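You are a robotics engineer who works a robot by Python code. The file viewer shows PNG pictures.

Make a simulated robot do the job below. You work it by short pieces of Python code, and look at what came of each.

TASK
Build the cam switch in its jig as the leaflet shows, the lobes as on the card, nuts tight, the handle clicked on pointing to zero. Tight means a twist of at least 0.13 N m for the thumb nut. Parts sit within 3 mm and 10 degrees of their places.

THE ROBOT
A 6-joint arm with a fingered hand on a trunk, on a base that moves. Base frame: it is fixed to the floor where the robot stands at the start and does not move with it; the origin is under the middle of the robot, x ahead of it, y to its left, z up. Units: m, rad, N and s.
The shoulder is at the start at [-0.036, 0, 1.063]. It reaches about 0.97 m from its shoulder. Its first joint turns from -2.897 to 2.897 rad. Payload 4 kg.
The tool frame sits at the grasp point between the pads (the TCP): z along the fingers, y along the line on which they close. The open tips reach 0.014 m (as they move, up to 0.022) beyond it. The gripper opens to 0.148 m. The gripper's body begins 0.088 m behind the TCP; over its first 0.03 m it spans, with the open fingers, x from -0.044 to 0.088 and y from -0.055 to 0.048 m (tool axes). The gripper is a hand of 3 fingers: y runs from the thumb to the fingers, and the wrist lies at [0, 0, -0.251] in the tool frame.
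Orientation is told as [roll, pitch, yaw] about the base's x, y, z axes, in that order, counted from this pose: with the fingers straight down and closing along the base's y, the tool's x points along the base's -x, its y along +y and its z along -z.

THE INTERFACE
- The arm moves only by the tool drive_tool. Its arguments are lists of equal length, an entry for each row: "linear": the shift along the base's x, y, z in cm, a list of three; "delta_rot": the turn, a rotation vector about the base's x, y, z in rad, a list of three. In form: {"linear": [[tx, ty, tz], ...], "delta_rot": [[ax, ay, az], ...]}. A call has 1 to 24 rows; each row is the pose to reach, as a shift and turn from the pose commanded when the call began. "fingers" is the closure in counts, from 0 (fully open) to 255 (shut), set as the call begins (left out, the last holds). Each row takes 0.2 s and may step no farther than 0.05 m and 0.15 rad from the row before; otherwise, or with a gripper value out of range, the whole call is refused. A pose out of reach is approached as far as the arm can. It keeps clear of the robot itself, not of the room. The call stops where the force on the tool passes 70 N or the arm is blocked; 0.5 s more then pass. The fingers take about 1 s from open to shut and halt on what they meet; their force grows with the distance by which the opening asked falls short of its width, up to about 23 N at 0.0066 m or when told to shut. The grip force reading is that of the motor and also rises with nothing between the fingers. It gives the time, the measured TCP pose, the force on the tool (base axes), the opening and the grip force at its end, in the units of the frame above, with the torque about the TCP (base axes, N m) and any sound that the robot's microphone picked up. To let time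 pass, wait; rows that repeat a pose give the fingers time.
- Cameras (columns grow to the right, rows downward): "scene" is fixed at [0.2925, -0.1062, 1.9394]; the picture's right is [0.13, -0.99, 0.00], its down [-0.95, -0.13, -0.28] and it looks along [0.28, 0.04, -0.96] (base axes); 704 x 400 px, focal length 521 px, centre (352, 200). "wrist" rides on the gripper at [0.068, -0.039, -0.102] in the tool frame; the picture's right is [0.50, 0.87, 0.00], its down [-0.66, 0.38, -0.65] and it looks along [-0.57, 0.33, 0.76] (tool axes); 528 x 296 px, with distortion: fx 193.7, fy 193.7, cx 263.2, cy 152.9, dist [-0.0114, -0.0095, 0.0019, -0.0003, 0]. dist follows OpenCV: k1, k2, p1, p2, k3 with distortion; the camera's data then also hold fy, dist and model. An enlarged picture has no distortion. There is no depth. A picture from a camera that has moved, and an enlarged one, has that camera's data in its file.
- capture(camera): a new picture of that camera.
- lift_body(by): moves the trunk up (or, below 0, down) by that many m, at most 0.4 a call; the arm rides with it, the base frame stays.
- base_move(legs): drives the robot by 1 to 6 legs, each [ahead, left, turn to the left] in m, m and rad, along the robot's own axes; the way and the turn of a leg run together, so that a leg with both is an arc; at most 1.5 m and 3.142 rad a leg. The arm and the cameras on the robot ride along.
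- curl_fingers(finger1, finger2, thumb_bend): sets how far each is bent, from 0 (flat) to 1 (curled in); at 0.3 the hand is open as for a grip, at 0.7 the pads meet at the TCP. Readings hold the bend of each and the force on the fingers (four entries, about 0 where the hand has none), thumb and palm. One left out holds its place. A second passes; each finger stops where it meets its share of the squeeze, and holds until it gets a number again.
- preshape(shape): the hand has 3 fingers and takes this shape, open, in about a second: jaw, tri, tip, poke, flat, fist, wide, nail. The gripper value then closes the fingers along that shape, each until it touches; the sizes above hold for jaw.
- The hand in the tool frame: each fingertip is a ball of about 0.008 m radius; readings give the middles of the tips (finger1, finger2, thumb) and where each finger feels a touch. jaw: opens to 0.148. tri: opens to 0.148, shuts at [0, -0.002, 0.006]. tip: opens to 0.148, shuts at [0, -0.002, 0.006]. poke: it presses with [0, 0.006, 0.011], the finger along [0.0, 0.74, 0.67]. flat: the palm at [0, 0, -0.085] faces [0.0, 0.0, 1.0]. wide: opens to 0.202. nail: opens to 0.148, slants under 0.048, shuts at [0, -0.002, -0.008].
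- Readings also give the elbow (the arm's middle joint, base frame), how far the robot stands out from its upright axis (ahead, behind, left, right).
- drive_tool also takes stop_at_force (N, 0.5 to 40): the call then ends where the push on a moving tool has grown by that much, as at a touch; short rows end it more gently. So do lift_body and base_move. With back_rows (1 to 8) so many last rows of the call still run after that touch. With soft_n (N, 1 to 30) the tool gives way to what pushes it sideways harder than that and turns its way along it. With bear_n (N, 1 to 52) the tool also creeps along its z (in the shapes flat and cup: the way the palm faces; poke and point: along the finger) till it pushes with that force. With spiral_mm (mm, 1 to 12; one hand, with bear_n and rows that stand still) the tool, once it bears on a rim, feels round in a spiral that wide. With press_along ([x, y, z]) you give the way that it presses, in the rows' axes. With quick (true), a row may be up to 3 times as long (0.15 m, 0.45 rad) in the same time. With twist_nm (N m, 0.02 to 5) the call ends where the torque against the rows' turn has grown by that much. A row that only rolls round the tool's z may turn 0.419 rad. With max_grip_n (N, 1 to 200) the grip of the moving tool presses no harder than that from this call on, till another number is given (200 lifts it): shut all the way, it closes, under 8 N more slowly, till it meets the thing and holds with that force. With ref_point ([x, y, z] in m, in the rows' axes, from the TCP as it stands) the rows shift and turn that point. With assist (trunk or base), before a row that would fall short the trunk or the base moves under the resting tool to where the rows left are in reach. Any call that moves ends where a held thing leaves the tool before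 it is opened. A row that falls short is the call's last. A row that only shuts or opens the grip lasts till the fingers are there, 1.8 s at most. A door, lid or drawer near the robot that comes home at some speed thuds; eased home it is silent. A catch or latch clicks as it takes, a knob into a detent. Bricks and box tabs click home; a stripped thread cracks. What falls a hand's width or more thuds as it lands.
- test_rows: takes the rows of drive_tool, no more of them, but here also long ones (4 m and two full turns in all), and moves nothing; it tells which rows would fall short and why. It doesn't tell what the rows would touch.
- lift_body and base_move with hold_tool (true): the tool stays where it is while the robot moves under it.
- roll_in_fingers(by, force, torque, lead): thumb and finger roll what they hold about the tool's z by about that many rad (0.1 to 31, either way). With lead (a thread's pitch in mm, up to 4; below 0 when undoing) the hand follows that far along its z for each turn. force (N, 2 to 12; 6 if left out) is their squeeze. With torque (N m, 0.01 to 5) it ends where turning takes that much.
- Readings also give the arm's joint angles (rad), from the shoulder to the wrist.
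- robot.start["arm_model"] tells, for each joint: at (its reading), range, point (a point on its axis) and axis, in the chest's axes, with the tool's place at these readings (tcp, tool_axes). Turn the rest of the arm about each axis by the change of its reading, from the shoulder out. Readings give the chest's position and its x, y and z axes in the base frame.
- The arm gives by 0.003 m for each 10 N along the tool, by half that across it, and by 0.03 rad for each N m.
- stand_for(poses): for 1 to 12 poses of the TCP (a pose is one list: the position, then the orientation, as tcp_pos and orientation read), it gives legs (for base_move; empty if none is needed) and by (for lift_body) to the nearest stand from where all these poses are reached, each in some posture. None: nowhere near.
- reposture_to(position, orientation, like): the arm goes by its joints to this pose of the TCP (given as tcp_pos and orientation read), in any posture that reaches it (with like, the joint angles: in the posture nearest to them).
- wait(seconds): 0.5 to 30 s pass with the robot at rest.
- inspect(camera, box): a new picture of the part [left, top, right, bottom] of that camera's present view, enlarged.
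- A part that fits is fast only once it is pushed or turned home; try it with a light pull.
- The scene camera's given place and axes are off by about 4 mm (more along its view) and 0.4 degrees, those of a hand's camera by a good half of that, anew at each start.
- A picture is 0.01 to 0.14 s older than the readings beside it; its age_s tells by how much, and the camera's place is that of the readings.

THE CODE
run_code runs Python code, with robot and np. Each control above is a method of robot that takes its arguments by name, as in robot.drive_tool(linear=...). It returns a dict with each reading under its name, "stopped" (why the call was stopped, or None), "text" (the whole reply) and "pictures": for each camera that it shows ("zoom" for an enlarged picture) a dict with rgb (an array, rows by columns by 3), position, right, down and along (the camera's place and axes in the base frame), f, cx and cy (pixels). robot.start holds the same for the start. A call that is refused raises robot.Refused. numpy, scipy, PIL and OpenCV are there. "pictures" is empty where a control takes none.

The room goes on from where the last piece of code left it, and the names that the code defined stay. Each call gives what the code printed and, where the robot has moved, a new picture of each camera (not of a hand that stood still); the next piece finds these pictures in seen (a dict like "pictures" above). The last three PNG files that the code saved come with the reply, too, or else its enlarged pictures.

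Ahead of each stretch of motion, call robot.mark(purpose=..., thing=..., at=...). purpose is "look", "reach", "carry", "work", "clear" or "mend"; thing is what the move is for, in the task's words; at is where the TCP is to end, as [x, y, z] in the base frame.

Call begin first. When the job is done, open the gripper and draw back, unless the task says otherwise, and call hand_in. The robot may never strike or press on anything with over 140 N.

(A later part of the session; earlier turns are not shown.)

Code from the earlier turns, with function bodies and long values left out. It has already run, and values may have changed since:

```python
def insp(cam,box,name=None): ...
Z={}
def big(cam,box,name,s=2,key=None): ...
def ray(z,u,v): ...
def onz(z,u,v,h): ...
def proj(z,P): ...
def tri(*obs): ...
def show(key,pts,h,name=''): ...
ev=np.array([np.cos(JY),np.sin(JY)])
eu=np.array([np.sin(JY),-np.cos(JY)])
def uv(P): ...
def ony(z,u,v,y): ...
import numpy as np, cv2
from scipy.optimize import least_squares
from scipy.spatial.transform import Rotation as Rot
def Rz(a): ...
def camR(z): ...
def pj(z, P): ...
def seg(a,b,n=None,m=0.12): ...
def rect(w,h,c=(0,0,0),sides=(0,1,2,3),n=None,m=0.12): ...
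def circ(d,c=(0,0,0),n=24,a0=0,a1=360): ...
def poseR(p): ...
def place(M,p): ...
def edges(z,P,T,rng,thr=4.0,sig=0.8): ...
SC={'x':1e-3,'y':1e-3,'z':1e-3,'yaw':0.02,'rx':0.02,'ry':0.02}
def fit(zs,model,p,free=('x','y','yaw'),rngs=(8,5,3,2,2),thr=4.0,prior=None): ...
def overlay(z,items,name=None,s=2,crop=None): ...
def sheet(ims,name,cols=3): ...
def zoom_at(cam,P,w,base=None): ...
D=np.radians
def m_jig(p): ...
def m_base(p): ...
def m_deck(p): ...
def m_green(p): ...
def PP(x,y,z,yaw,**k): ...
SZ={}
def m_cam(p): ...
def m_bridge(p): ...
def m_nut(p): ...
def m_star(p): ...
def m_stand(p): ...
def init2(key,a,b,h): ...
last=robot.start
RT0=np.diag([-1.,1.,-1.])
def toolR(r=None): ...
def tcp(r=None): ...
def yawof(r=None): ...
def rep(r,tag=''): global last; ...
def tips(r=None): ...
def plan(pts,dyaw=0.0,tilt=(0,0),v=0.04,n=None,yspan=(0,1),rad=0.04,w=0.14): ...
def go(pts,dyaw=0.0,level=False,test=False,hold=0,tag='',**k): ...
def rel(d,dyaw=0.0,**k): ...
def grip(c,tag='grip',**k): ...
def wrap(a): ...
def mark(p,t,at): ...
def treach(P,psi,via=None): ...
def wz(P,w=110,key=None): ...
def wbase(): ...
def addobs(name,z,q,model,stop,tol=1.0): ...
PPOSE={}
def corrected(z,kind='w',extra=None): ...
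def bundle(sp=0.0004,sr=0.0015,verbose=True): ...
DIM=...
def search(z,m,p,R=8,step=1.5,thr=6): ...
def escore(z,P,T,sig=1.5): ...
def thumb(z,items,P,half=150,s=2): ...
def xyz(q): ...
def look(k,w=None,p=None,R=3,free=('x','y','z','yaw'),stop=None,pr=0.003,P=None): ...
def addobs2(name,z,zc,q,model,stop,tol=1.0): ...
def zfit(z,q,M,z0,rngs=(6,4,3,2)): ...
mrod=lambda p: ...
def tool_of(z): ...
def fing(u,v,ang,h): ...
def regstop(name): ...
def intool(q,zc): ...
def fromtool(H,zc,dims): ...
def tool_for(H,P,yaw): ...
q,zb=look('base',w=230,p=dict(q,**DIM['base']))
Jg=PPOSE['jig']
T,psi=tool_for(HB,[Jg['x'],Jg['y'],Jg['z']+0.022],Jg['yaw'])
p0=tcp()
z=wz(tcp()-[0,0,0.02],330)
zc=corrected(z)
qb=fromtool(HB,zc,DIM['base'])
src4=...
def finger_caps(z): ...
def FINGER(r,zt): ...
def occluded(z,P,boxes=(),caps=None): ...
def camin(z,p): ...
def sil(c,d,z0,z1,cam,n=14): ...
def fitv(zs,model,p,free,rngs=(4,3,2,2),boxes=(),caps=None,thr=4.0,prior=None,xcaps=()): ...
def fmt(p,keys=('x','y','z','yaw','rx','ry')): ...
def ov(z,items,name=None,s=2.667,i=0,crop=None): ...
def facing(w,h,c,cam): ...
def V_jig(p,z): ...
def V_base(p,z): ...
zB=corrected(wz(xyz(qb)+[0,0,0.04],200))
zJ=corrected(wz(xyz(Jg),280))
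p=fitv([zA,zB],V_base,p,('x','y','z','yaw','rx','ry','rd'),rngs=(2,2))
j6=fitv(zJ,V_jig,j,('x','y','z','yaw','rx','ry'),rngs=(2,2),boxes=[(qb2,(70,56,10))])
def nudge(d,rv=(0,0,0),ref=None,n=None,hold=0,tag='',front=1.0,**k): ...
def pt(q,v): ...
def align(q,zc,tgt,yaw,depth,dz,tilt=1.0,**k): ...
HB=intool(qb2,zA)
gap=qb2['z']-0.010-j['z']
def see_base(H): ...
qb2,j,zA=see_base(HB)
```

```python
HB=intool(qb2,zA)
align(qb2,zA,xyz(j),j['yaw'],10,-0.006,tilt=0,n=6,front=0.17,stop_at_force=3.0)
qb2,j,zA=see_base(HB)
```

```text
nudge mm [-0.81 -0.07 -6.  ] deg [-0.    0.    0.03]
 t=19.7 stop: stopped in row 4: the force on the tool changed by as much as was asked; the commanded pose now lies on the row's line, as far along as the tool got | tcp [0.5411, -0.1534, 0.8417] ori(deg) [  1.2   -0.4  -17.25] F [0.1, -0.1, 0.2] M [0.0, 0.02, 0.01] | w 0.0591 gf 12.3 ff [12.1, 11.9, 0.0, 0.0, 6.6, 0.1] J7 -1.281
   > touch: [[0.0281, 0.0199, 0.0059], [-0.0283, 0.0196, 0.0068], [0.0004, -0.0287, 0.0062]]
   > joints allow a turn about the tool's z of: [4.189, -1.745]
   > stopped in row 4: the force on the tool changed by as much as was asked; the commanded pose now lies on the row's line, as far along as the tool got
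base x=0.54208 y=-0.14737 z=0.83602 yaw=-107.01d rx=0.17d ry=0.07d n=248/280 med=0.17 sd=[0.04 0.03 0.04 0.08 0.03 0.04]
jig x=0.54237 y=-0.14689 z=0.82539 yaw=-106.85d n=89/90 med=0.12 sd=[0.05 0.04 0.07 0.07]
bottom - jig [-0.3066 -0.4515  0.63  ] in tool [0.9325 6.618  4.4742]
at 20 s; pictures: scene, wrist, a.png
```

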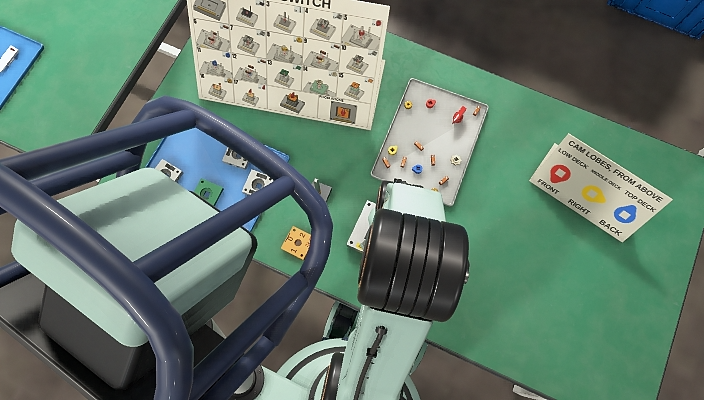

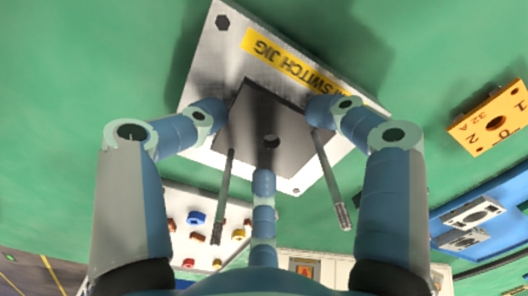

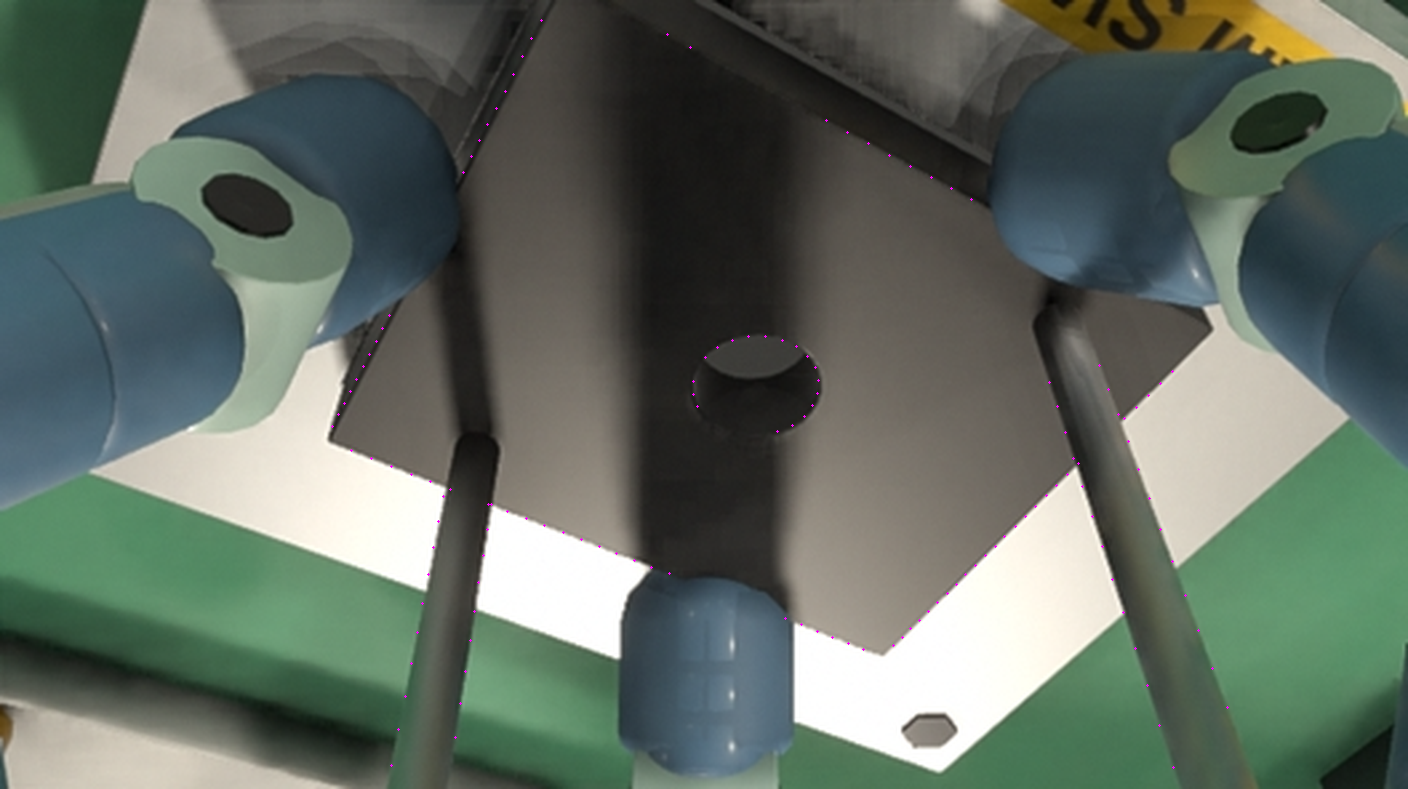

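```python
def cnt(w): return int(round(255*(1-w/0.148)))
nudge([0.0002,0.0003,-0.001],n=2)
qb2,j,zA=see_base(intool(qb2,zA))
```

```text
nudge mm [ 0.2  0.3 -1. ] deg [0. 0. 0.]
 t=20.2 stop: None | tcp [0.541, -0.1533, 0.8416] ori(deg) [  1.2   -0.4  -17.25] F [0.1, -0.9, 4.0] M [0.06, 0.12, 0.03] | w 0.0593 gf 12.1 ff [15.0, 12.3, 0.0, 0.1, 6.1, 0.0] J7 -1.281
   > touch: [[0.0289, 0.0191, 0.0074], [-0.0283, 0.0195, 0.0062], [0.001, -0.0289, 0.0056]]
   > joints allow a turn about the tool's z of: [4.189, -1.745]
base x=0.54204 y=-0.14737 z=0.83587 yaw=-106.96d rx=0.11d ry=0.10d n=242/273 med=0.19 sd=[0.04 0.03 0.04 0.08 0.04 0.04]
jig x=0.54237 y=-0.14686 z=0.82528 yaw=-106.83d n=89/90 med=0.08 sd=[0.05 0.04 0.06 0.06]
bottom - jig [-0.3487 -0.4931  0.584 ] in tool [0.9396 6.5629 4.4269]
at 20 s; pictures: scene, wrist, a.png
```

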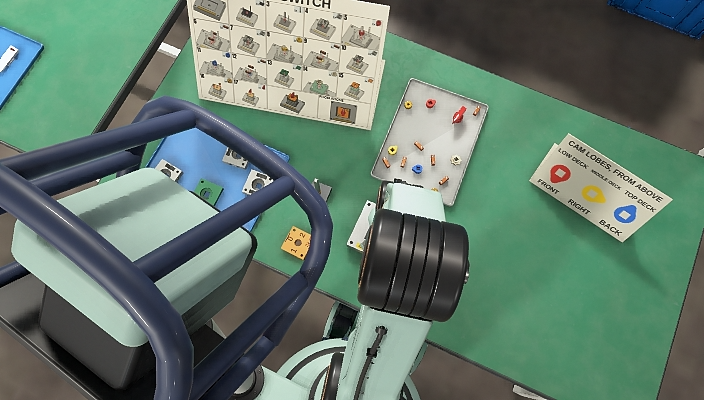

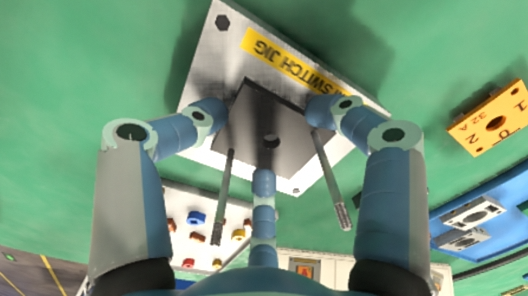

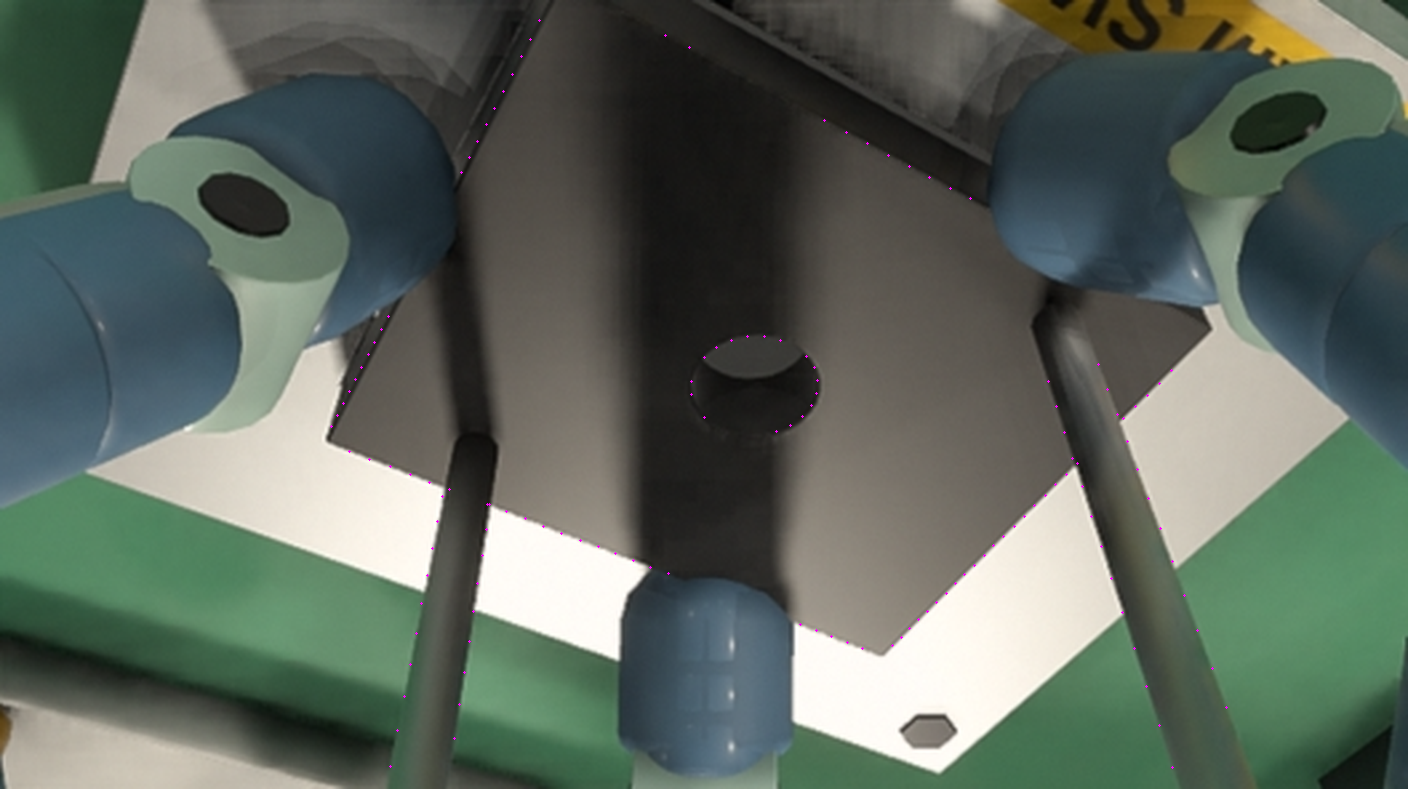

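```python
nudge([0.0001,0.0002,0.0011],n=1)
qb2,j,zA=see_base(intool(qb2,zA))
e=(pt(qb2,(0,0,-10))-xyz(j))[:2]*1000;print(e@eu,e@ev)
if abs(e@eu)<0.55 and abs(e@ev)<0.45:
    mark('clear','base plate',tcp())
    grip(cnt(0.070),'open')
    z=corrected(wz(tcp(),260));overlay(z,[],'b.png',s=2.667)
```

```text
nudge mm [0.1 0.2 1.1] deg [0. 0. 0.]
 t=20.9 stop: None | tcp [0.541, -0.1534, 0.8418] ori(deg) [  1.2   -0.4  -17.25] F [-0.4, 0.6, -0.2] M [-0.07, 0.01, -0.01] | w 0.0589 gf 11.7 ff [11.9, 12.0, 0.0, 0.0, 6.5, 0.0] J7 -1.281
   > touch: [[0.0271, 0.02, 0.0061], [-0.0276, 0.0207, 0.0064], [0.0009, -0.0314, 0.0073]]
   > joints allow a turn about the tool's z of: [4.189, -1.745]
base x=0.54214 y=-0.14743 z=0.83603 yaw=-107.06d rx=0.29d ry=-0.01d n=247/278 med=0.16 sd=[0.04 0.03 0.04 0.08 0.03 0.04]
jig x=0.54249 y=-0.14690 z=0.82544 yaw=-106.85d n=90/90 med=0.14 sd=[0.06 0.04 0.08 0.07]
bottom - jig [-0.3476 -0.483   0.5866] in tool [0.9261 6.5636 4.5418]
0.5635315876888103 -0.19119647268726717
at 21 s; pictures: scene, wrist, a.png
```

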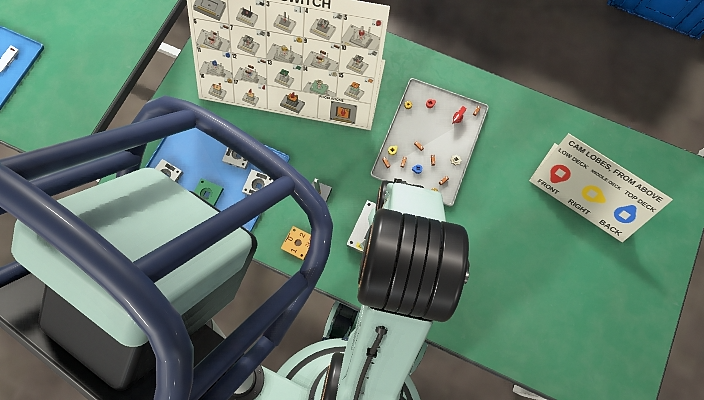

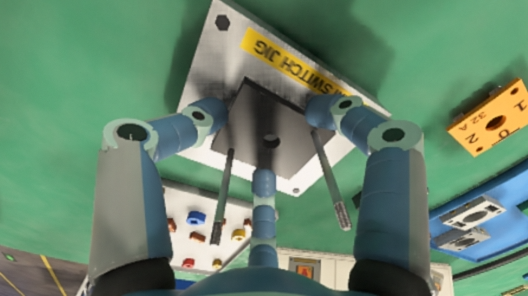

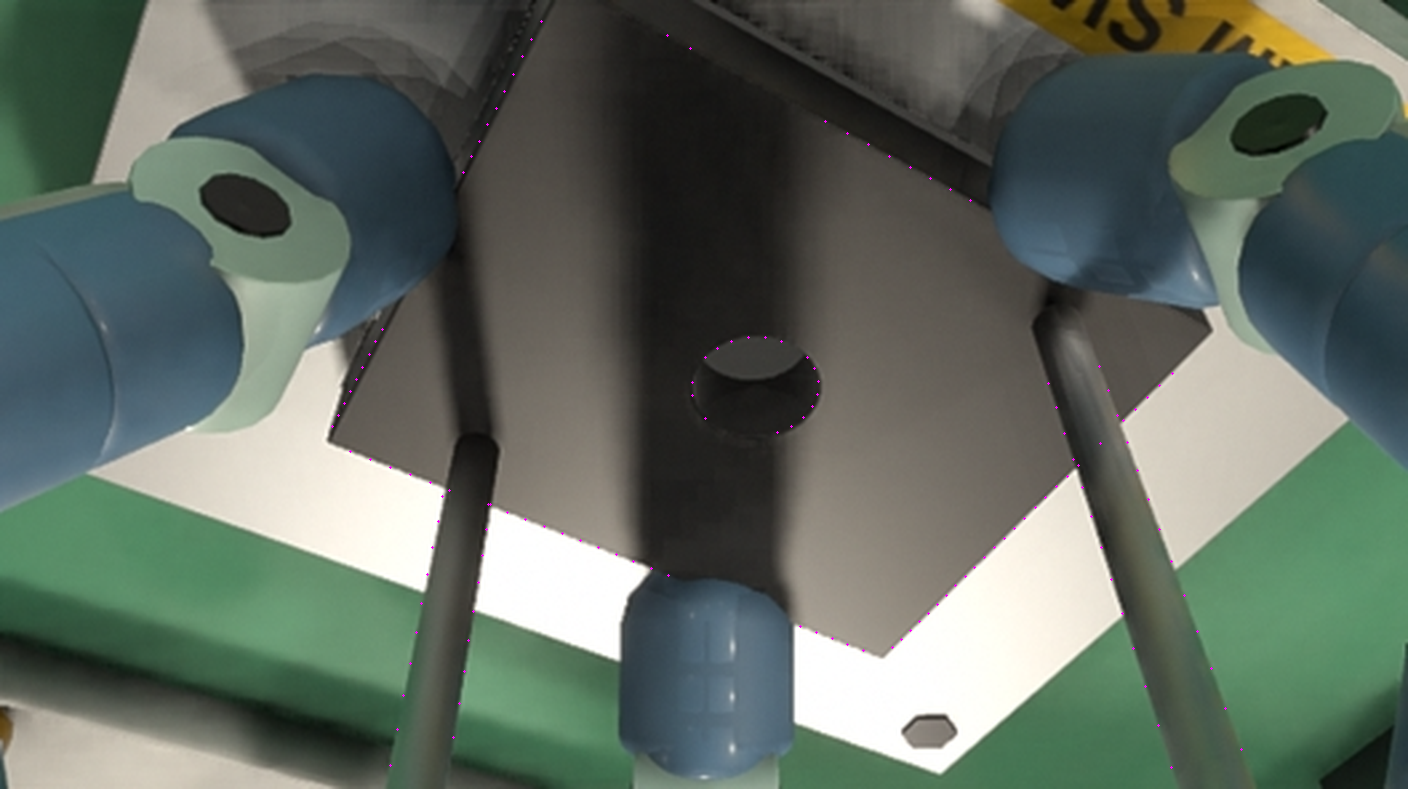

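```python
nudge([0.0002,0.0005,0.0002],n=1)
qb2,j,zA=see_base(intool(qb2,zA))
e=(pt(qb2,(0,0,-10))-xyz(j))[:2]*1000;print(e@eu,e@ev)
if abs(e@eu)<0.6 and abs(e@ev)<0.45:
    mark('clear','base plate',tcp())
    grip(cnt(0.070),'open')
    z=corrected(wz(tcp(),260));overlay(z,[],'b.png',s=2.667)
```

```text
nudge mm [0.2 0.5 0.2] deg [0. 0. 0.]
 t=21.3 stop: None | tcp [0.5404, -0.1527, 0.8403] ori(deg) [  1.09  -0.46 -17.25] F [-0.1, 0.2, 0.4] M [-0.05, 0.0, 0.01] | w 0.0589 gf 12.2 ff [12.1, 12.2, 0.0, 0.0, 5.4, 0.0] J7 -1.272
   > touch: [[0.0281, 0.0202, 0.0064], [-0.0276, 0.0207, 0.006], [0.0009, -0.0293, 0.0065]]
   > joints allow a turn about the tool's z of: [4.189, -1.745]
base x=0.54283 y=-0.14541 z=0.83677 yaw=-106.76d rx=0.43d ry=-0.04d n=246/275 med=0.20 sd=[0.05 0.03 0.04 0.09 0.04 0.04]
jig x=0.54327 y=-0.14577 z=0.82606 yaw=-106.87d n=89/89 med=0.07 sd=[0.05 0.04 0.07 0.07]
bottom - jig [-0.4369  0.4289  0.719 ] in tool [0.988  6.6541 4.5629]
-0.2824572422810134 -0.5431668475024113
at 21 s; pictures: scene, wrist, a.png
```

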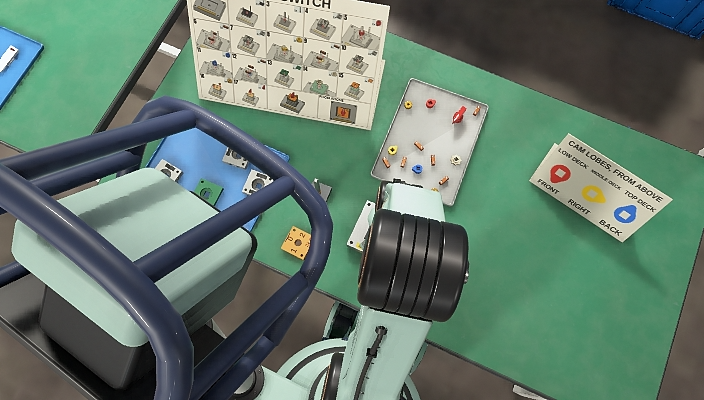

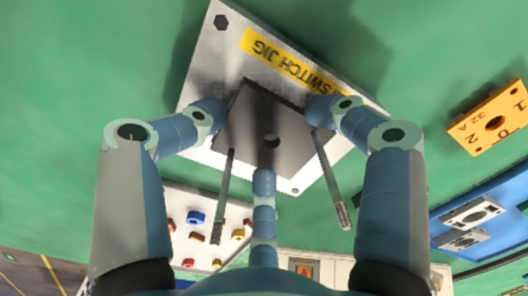

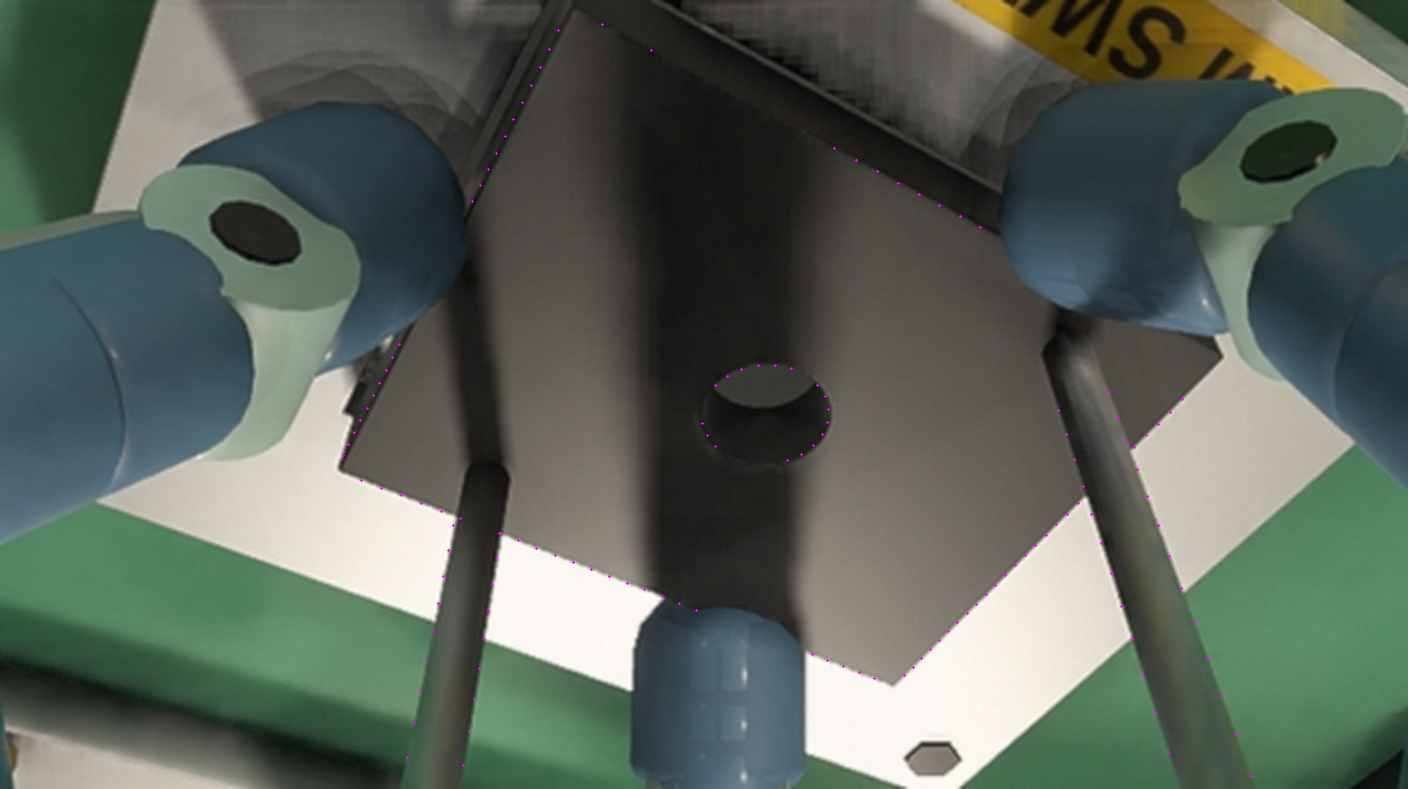

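```python
nudge([0.00045,-0.00015,0.0],n=1)
qb2,j,zA=see_base(intool(qb2,zA))
e=(pt(qb2,(0,0,-10))-xyz(j))[:2]*1000;print(e@eu,e@ev)
if abs(e@eu)<0.6 and abs(e@ev)<0.56:
    mark('clear','base plate',tcp())
    grip(cnt(0.070),'open')
    z=corrected(wz(tcp(),260));overlay(z,[],'b.png',s=2.667)
```

```text
nudge mm [ 0.45 -0.15  0.  ] deg [0. 0. 0.]
 t=21.7 stop: None | tcp [0.5422, -0.1526, 0.8405] ori(deg) [  1.09  -0.46 -17.25] F [0.2, -0.4, 1.3] M [-0.05, 0.0, 0.0] | w 0.0588 gf 12.6 ff [12.0, 12.1, 0.0, 0.0, 5.5, 0.0] J7 -1.272
   > touch: [[0.0279, 0.0202, 0.0059], [-0.0279, 0.0207, 0.0064], [0.0019, -0.0287, 0.0067]]
   > joints allow a turn about the tool's z of: [4.189, -1.745]
base x=0.54390 y=-0.14603 z=0.83530 yaw=-106.71d rx=0.38d ry=-0.17d n=243/278 med=0.18 sd=[0.04 0.03 0.04 0.08 0.04 0.04]
jig x=0.54370 y=-0.14656 z=0.82463 yaw=-106.76d n=88/90 med=0.09 sd=[0.05 0.04 0.07 0.07]
bottom - jig [0.2341 0.5884 0.6677] in tool [1.0051 6.6985 4.5809]
-0.6311712116020952 0.051791846971873966
at 22 s; pictures: scene, wrist, a.png
```

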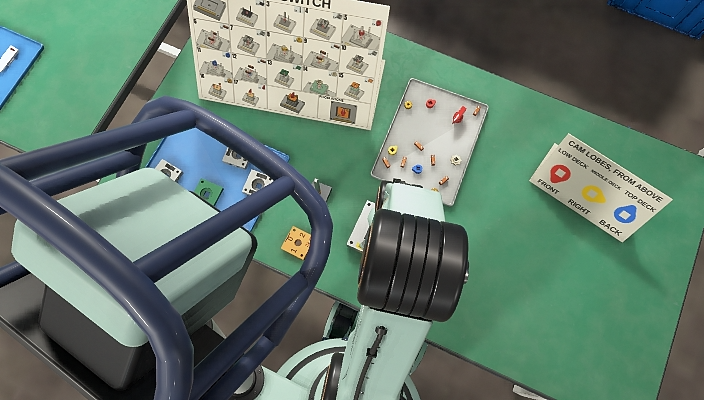

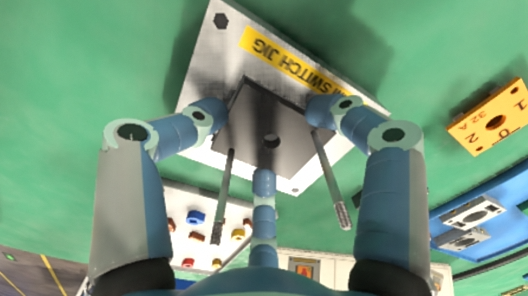

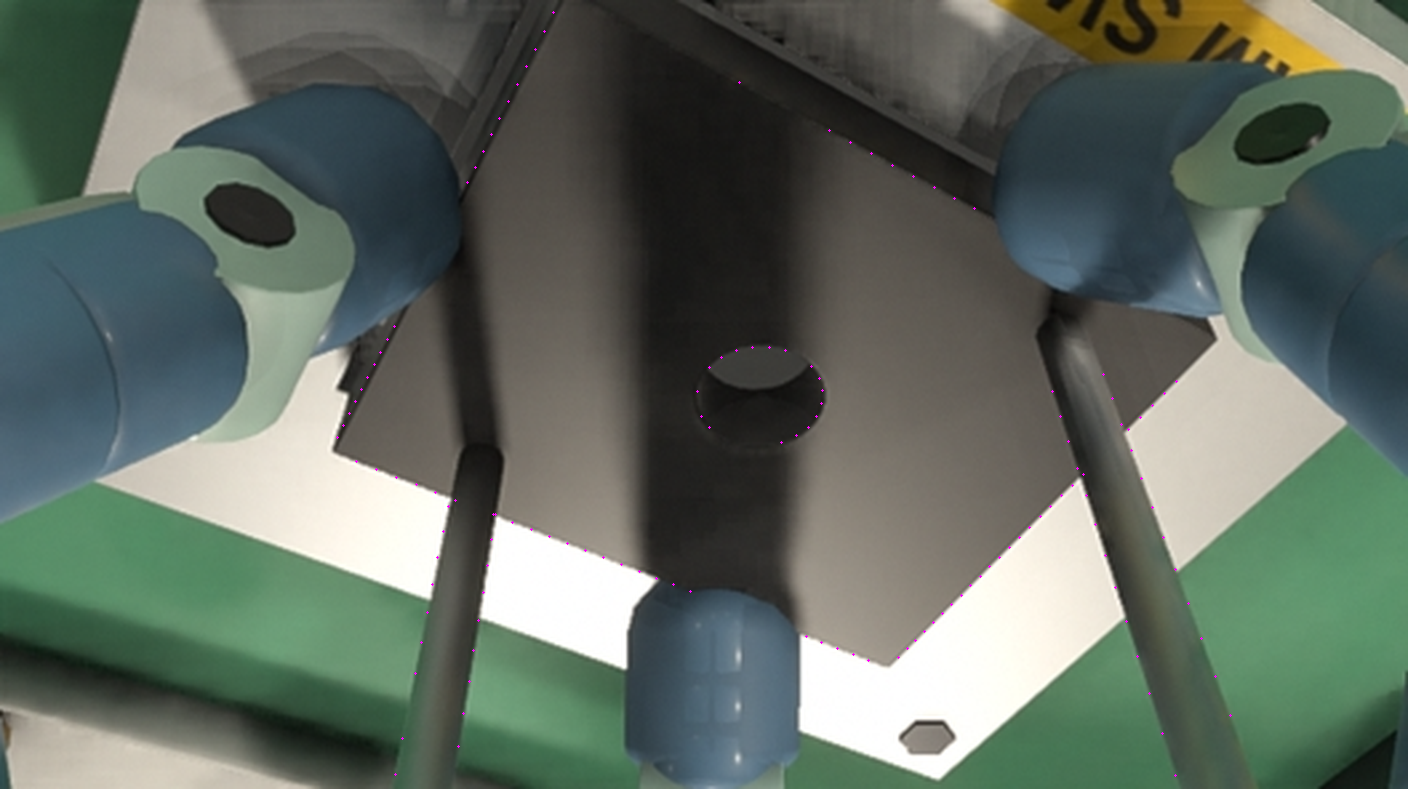

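```python
mark('clear','base plate',tcp())
grip(cnt(0.070),'open')
z0=corrected(wz(tcp()-[0,0,0.01],220));zB=corrected(wz(tcp()+[0,0,0.025],220));zJ=corrected(wz(xyz(Jg),280))
j=search(zJ,lambda p:rect(130,110),Jg,R=3,step=0.5);j=fitv(zJ,V_jig,j,('x','y','z','yaw'),rngs=(6,4,3,2,2));print('jig',fmt(j))
p=dict(DIM['base'],x=j['x'],y=j['y'],z=j['z']+0.004,yaw=j['yaw'],rd=4.7)
p=fitv([z0,zB],V_base,p,('x','y','z','yaw','rx','ry'),rngs=(6,4,3,2,2));print('base',fmt(p));print((xyz(p)-xyz(j))*1000)
ov(z0,[(V_base,p)],'a.png')
```

```text
open t=22.7 stop: None | tcp [0.5424, -0.1525, 0.8407] ori(deg) [  1.2   -0.46 -17.25] F [0.4, -0.7, 0.5] M [-0.01, 0.02, -0.02] | w 0.0688 gf 0.1 ff [0.3, 0.0, 0.1, 0.0, 0.3, 0.1] J7 -1.276
   > mean force: [-0.27, 0.12, 0.54]
   > joints allow a turn about the tool's z of: [4.189, -1.745]
jig x=0.54371 y=-0.14651 z=0.82468 yaw=-106.71d n=85/87 med=0.08 sd=[0.05 0.04 0.07 0.08]
base x=0.54090 y=-0.14746 z=0.83475 yaw=-106.26d rx=0.71d ry=4.76d n=114/151 med=0.20 sd=[0.1  0.03 0.2  0.08 0.1  0.23]
[-2.8137 -0.9505 10.0668]
at 23 s; pictures: scene, wrist, a.png
```

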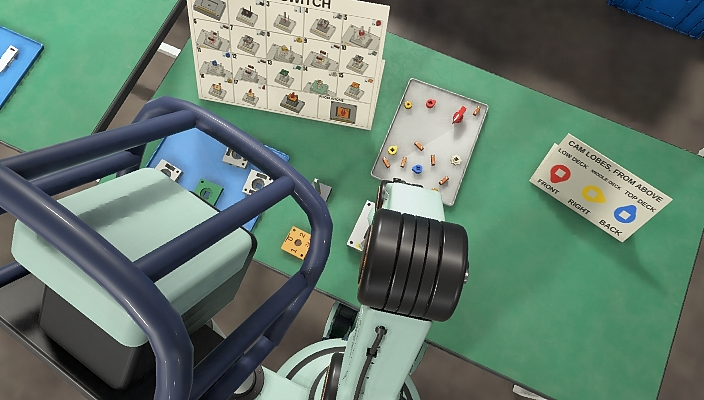

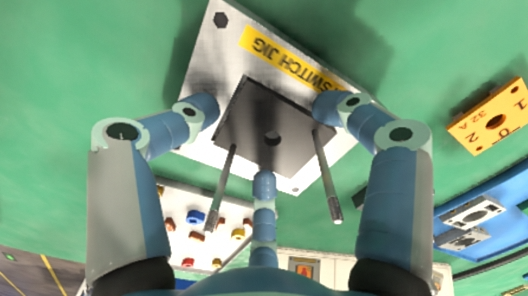

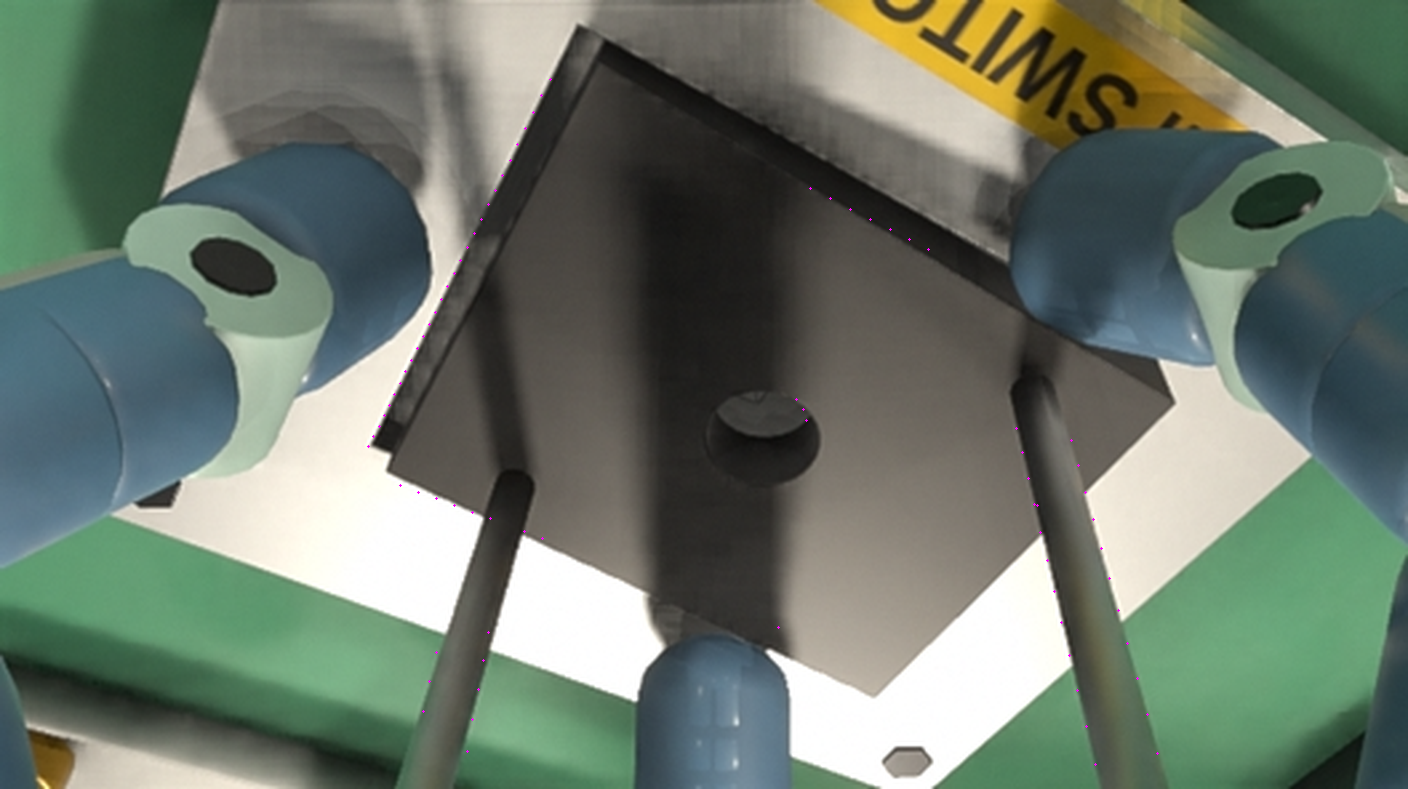

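```python
best=None
for tl in(3,4,5,6):
  for du in(-3,-2,-1):
    rv=np.r_[ev,0]*D(tl)   # right side down
    p=dict(DIM['base'],x=j['x']+eu[0]*du/1000,y=j['y']+eu[1]*du/1000,z=j['z']+0.007,yaw=j['yaw'],rd=4.7,rx=rv[0],ry=rv[1])
    p=fitv([z0,zB],V_base,p,('x','y','z','yaw','rx','ry'),rngs=(8,5,3,2))
    if best is None or p['_n']>best['_n']: best=p
p=best;print(fmt(p))
def injig(P,j): 
    return np.round(Rz(j['yaw']).T@(np.array(P)-xyz(j))*1000,2)
for sx in(-1,1):
    for sy in(-1,1): print(sx,sy,injig(pt(p,(35*sx,28*sy,-10)),j))
ov(z0,[(V_base,p)],'a.png');print(tips())
```

```text
x=0.54416 y=-0.14507 z=0.83223 yaw=-106.92d rx=4.75d ry=-1.26d n=289/328 med=0.19 sd=[0.04 0.03 0.04 0.06 0.03 0.04]
-1 -1 [-37.34 -27.88   0.67]
-1 1 [-37.14  28.12   0.49]
1 -1 [ 32.4  -28.14  -5.32]
1 1 [32.6  27.86 -5.5 ]
[[ 36.7  22.8   6.8]
 [-37.   23.3   6.2]
 [ -0.5 -39.9   5.5]]
at 23 s; pictures: a.png
```

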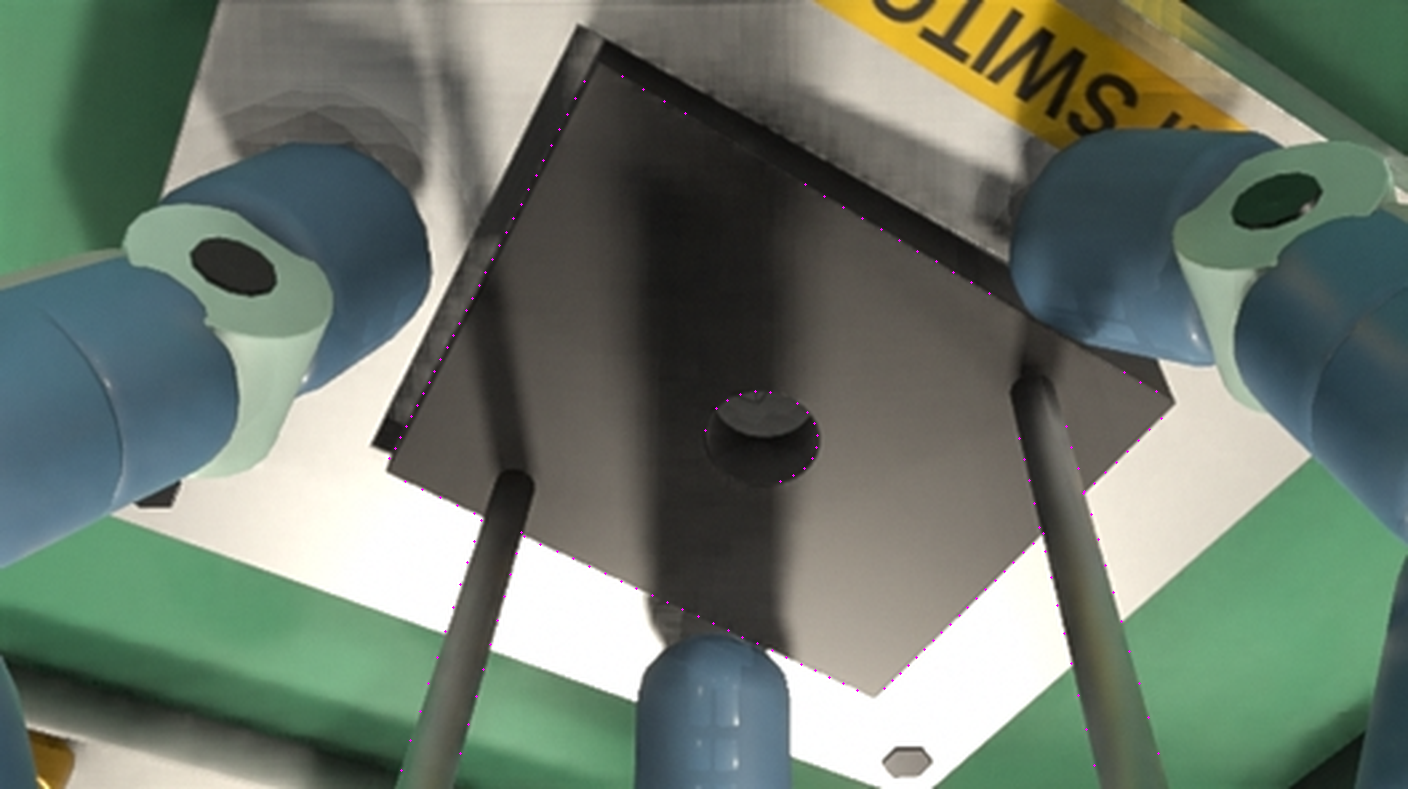

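```python
def see_placed(p0,name='a.png'):
    z0=corrected(wz(tcp()-[0,0,0.01],220));zB=corrected(wz(tcp()+[0,0,0.025],220));zJ=corrected(wz(xyz(Jg),280))
    j=search(zJ,lambda p:rect(130,110),Jg,R=3,step=0.5);j=fitv(zJ,V_jig,j,('x','y','z','yaw'),rngs=(6,4,3,2,2));print('jig',fmt(j))
    best=None
    for tl,dz in((5,7),(0,4.5)):
      for du in(-2,-1,0,1):
        rv=np.r_[ev,0]*D(tl)
        p=dict(DIM['base'],x=j['x']+eu[0]*du/1000,y=j['y']+eu[1]*du/1000,z=j['z']+dz/1000,yaw=j['yaw'],rd=4.7,rx=rv[0],ry=rv[1])
        p=fitv([z0,zB],V_base,p,('x','y','z','yaw','rx','ry'),rngs=(8,5,3,2))
        if best is None or p['_n']>best['_n']: best=p
    p=best;print(fmt(p))
    print([injig(pt(p,(35*sx,28*sy,-10.5)),j) for sx in(-1,1) for sy in(-1,1)])
    ov(z0,[(V_base,p)],name);return p,j
mark('mend','base plate',tcp()+np.r_[eu*0.0025,0])
rep(robot.curl_fingers(finger1=0.532,finger2=0.532),'curl');print(tips(),last['bend'])
p,j=see_placed(p)
```

```text
curl t=24.0 stop: None | tcp [0.5418, -0.1511, 0.8418] ori(deg) [  1.2  -0.4 -17.3] F [0.2, -1.0, 1.2] M [0.05, 0.01, 0.03] | w 0.0532 gf 3.2 ff [3.4, 2.4, 0.1, 0.0, 0.1, 0.0] J7 -1.283
   > mean force: [-0.26, 0.3, 1.56]
   > touch: [[0.0306, 0.0171, 0.0101], [-0.0281, 0.0198, 0.0079], -]
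[[ 33.9  19.1   5.9]
 [-34.1  20.    6.3]
 [ -0.5 -39.9   5.5]] [0.53, 0.53, 0.52]
jig x=0.54665 y=-0.14809 z=0.82262 yaw=-106.76d n=69/74 med=0.08 sd=[0.05 0.05 0.09 0.08]
x=0.54407 y=-0.14648 z=0.83237 yaw=-106.79d rx=4.91d ry=-2.04d n=271/310 med=0.28 sd=[0.05 0.03 0.07 0.08 0.04 0.07]
[array([-36.65, -30.82,   2.26]), array([-36.59,  25.17,   2.79]), array([ 33.05, -30.84,  -4.2 ]), array([33.11, 25.16, -3.67])]
at 24 s; pictures: scene, wrist, a.png
```

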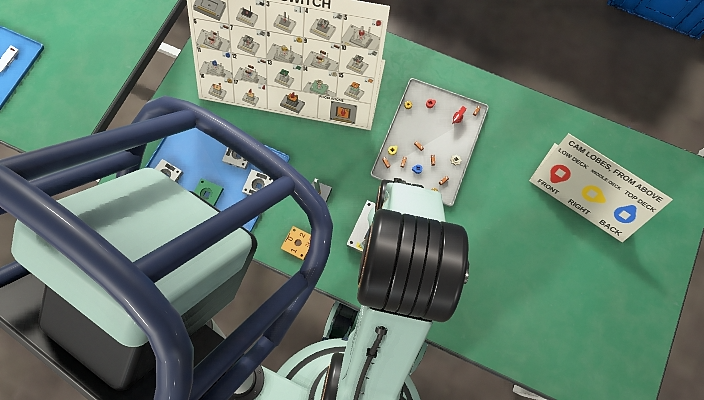

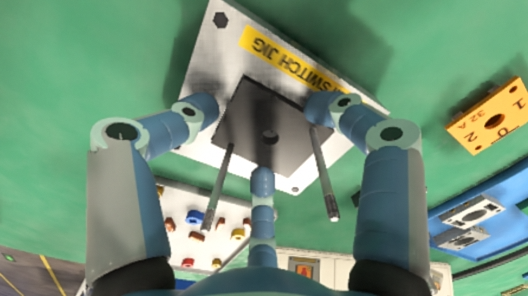

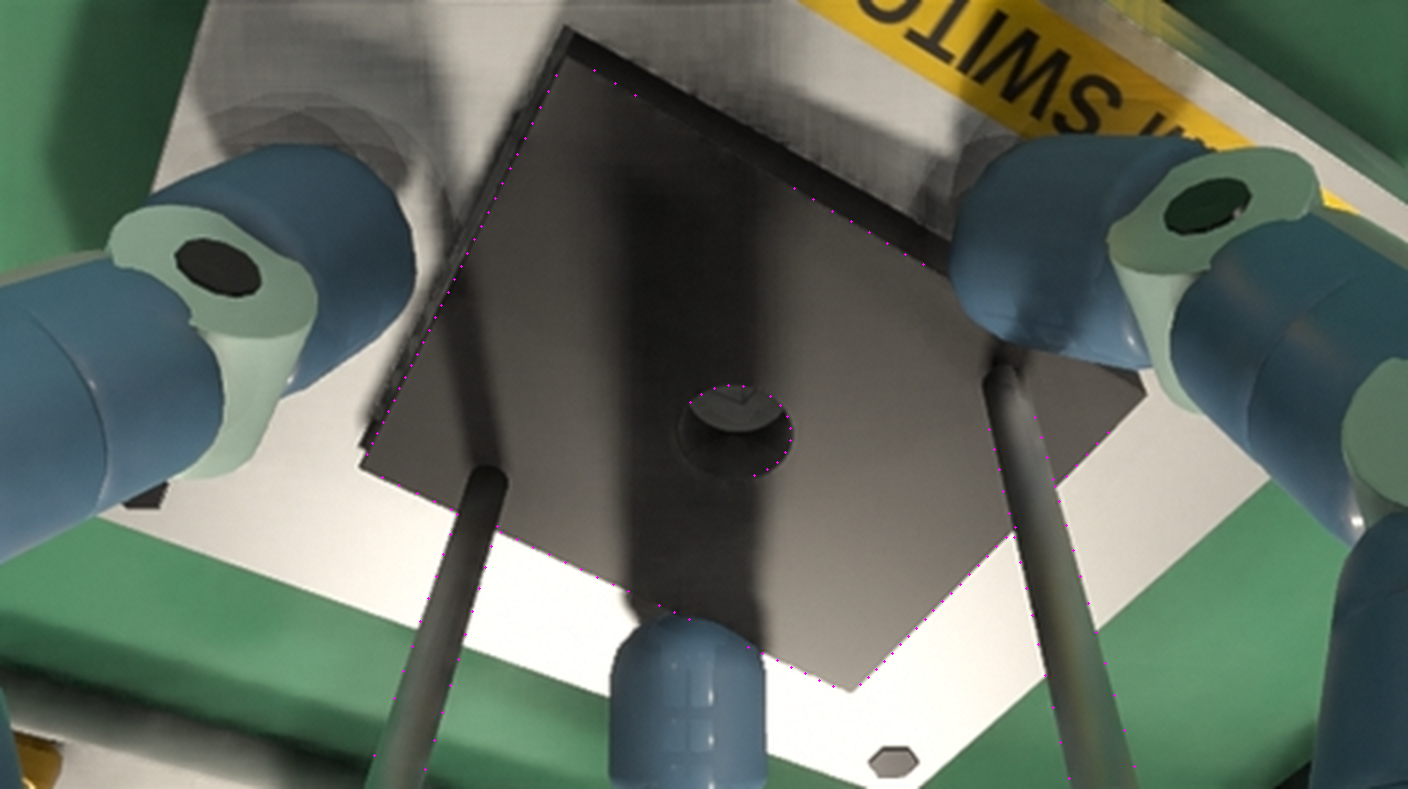

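```python
zs=corrected(SZ['jig'],'s');jq=fit(zs,m_jig,PPOSE['jig'],rngs=(3,2))
A=[injig(onz(dict(corrected(Z['sj'],'s'),s=2),u,v,jq['z']),jq) for u,v in[(444,492),(427,532),(786,695),(803,653),(387,493),(842,699),(1001,334),(554,137)]];print(np.array(A))
zz=corrected(Z['w2j']);jq=fit(zz,m_jig,PPOSE['jig'],('x','y','z','yaw'),rngs=(5,3,2))
ml=lambda p:rect(p['lw'],p['lh'],(p['lx'],p['ly'],0.0),n=20)
r=fit(zz,ml,dict(jq,lw=90,lh=10.5,lx=0,ly=-46),('lw','lh','lx','ly'),rngs=(5,3,2));print({k:round(r[k],2) for k in('lw','lh','lx','ly','_n','_N')})
r2=fit(zz,lambda p:rect(p['pw'],p['ph'],sides=(1,2,3)),dict(jq),('pw','ph'),rngs=(2,2));print(r2['pw'],r2['ph'])
LBL=rect(r['lw'],r['lh'],(r['lx'],r['ly'],0),n=24,m=0.05)
JOUT=np.vstack([rect(130,110,n=40,m=0.03),LBL])
def V_jig(p,z): return JOUT
def search3(z,M,p,R=2.5,Rz_=2.5,step=0.8,boxes=()):
    P0,T=place(M,p);ok=~occluded(z,P0,boxes);P0=P0[ok];T=T[ok];best=(-1,None)
    for dz in np.arange(-Rz_,Rz_+.01,step):
        for dx in np.arange(-R,R+.01,step):
            for dy in np.arange(-R,R+.01,step):
                d=np.array([dx,dy,dz])/1000;s=escore(z,P0+d,T)
                if s>best[0]: best=(s,d)
    q=dict(p);q['x']+=best[1][0];q['y']+=best[1][1];q['z']+=best[1][2];return q
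def see_jig(boxes=(),xcaps=(),w=None,name=None):
    b=wbase();U=pj(b,place(rect(130,110,n=3,m=0),Jg)[0]);ext=U.max(0)-U.min(0)
    w=w or float(np.clip(max(ext[0],ext[1]*528/296)*1.05,120,400))
    c=(U.max(0)+U.min(0))/2+0.5;h=w*296/528;l=np.clip(c[0]-w/2,0,528-w);t=np.clip(c[1]-h/2,0,296-h)
    z=insp('wrist',[float(l),float(t),float(l+w),float(t+h)]);z['tcp']=tcp();z['ori']=np.array(last['orientation']);z['tips']=tips();zJ=corrected(z)
    j=search3(zJ,JOUT,Jg,boxes=boxes);j=fitv(zJ,V_jig,j,('x','y','z','yaw'),rngs=(3,2,2),boxes=boxes,xcaps=xcaps);print('jig',fmt(j))
    if name: ov(zJ,[(V_jig,j)],name)
    return j,zJ
j,zJ=see_jig([(p,(70,56,10))],name='a.png')
print([injig(pt(p,(35*sx,28*sy,-10.5)),j) for sx in(-1,1) for sy in(-1,1)])
```

```text
[[-45.27 -41.12  -0.  ]
 [-44.94 -51.3   -0.  ]
 [ 45.25 -51.38  -0.  ]
 [ 44.94 -40.88  -0.  ]
 [-57.14 -46.84  -0.  ]
 [ 57.23 -46.88  -0.  ]
 [ 57.16  47.28   0.  ]
 [-57.07  47.23  -0.  ]]
{'lw': np.float64(90.12), 'lh': np.float64(10.8), 'lx': np.float64(-0.02), 'ly': np.float64(-46.49), '_n': 80, '_N': 80}
71.36080699677441 56.83840414290479
jig x=0.54337 y=-0.14648 z=0.82594 yaw=-106.75d n=180/182 med=0.10 sd=[0.03 0.04 0.08 0.04]
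[array([-36.06, -27.21,  -1.06]), array([-35.99,  28.79,  -0.54]), array([ 33.64, -27.24,  -7.52]), array([33.71, 28.76, -7.  ])]
at 24 s; pictures: a.png
```

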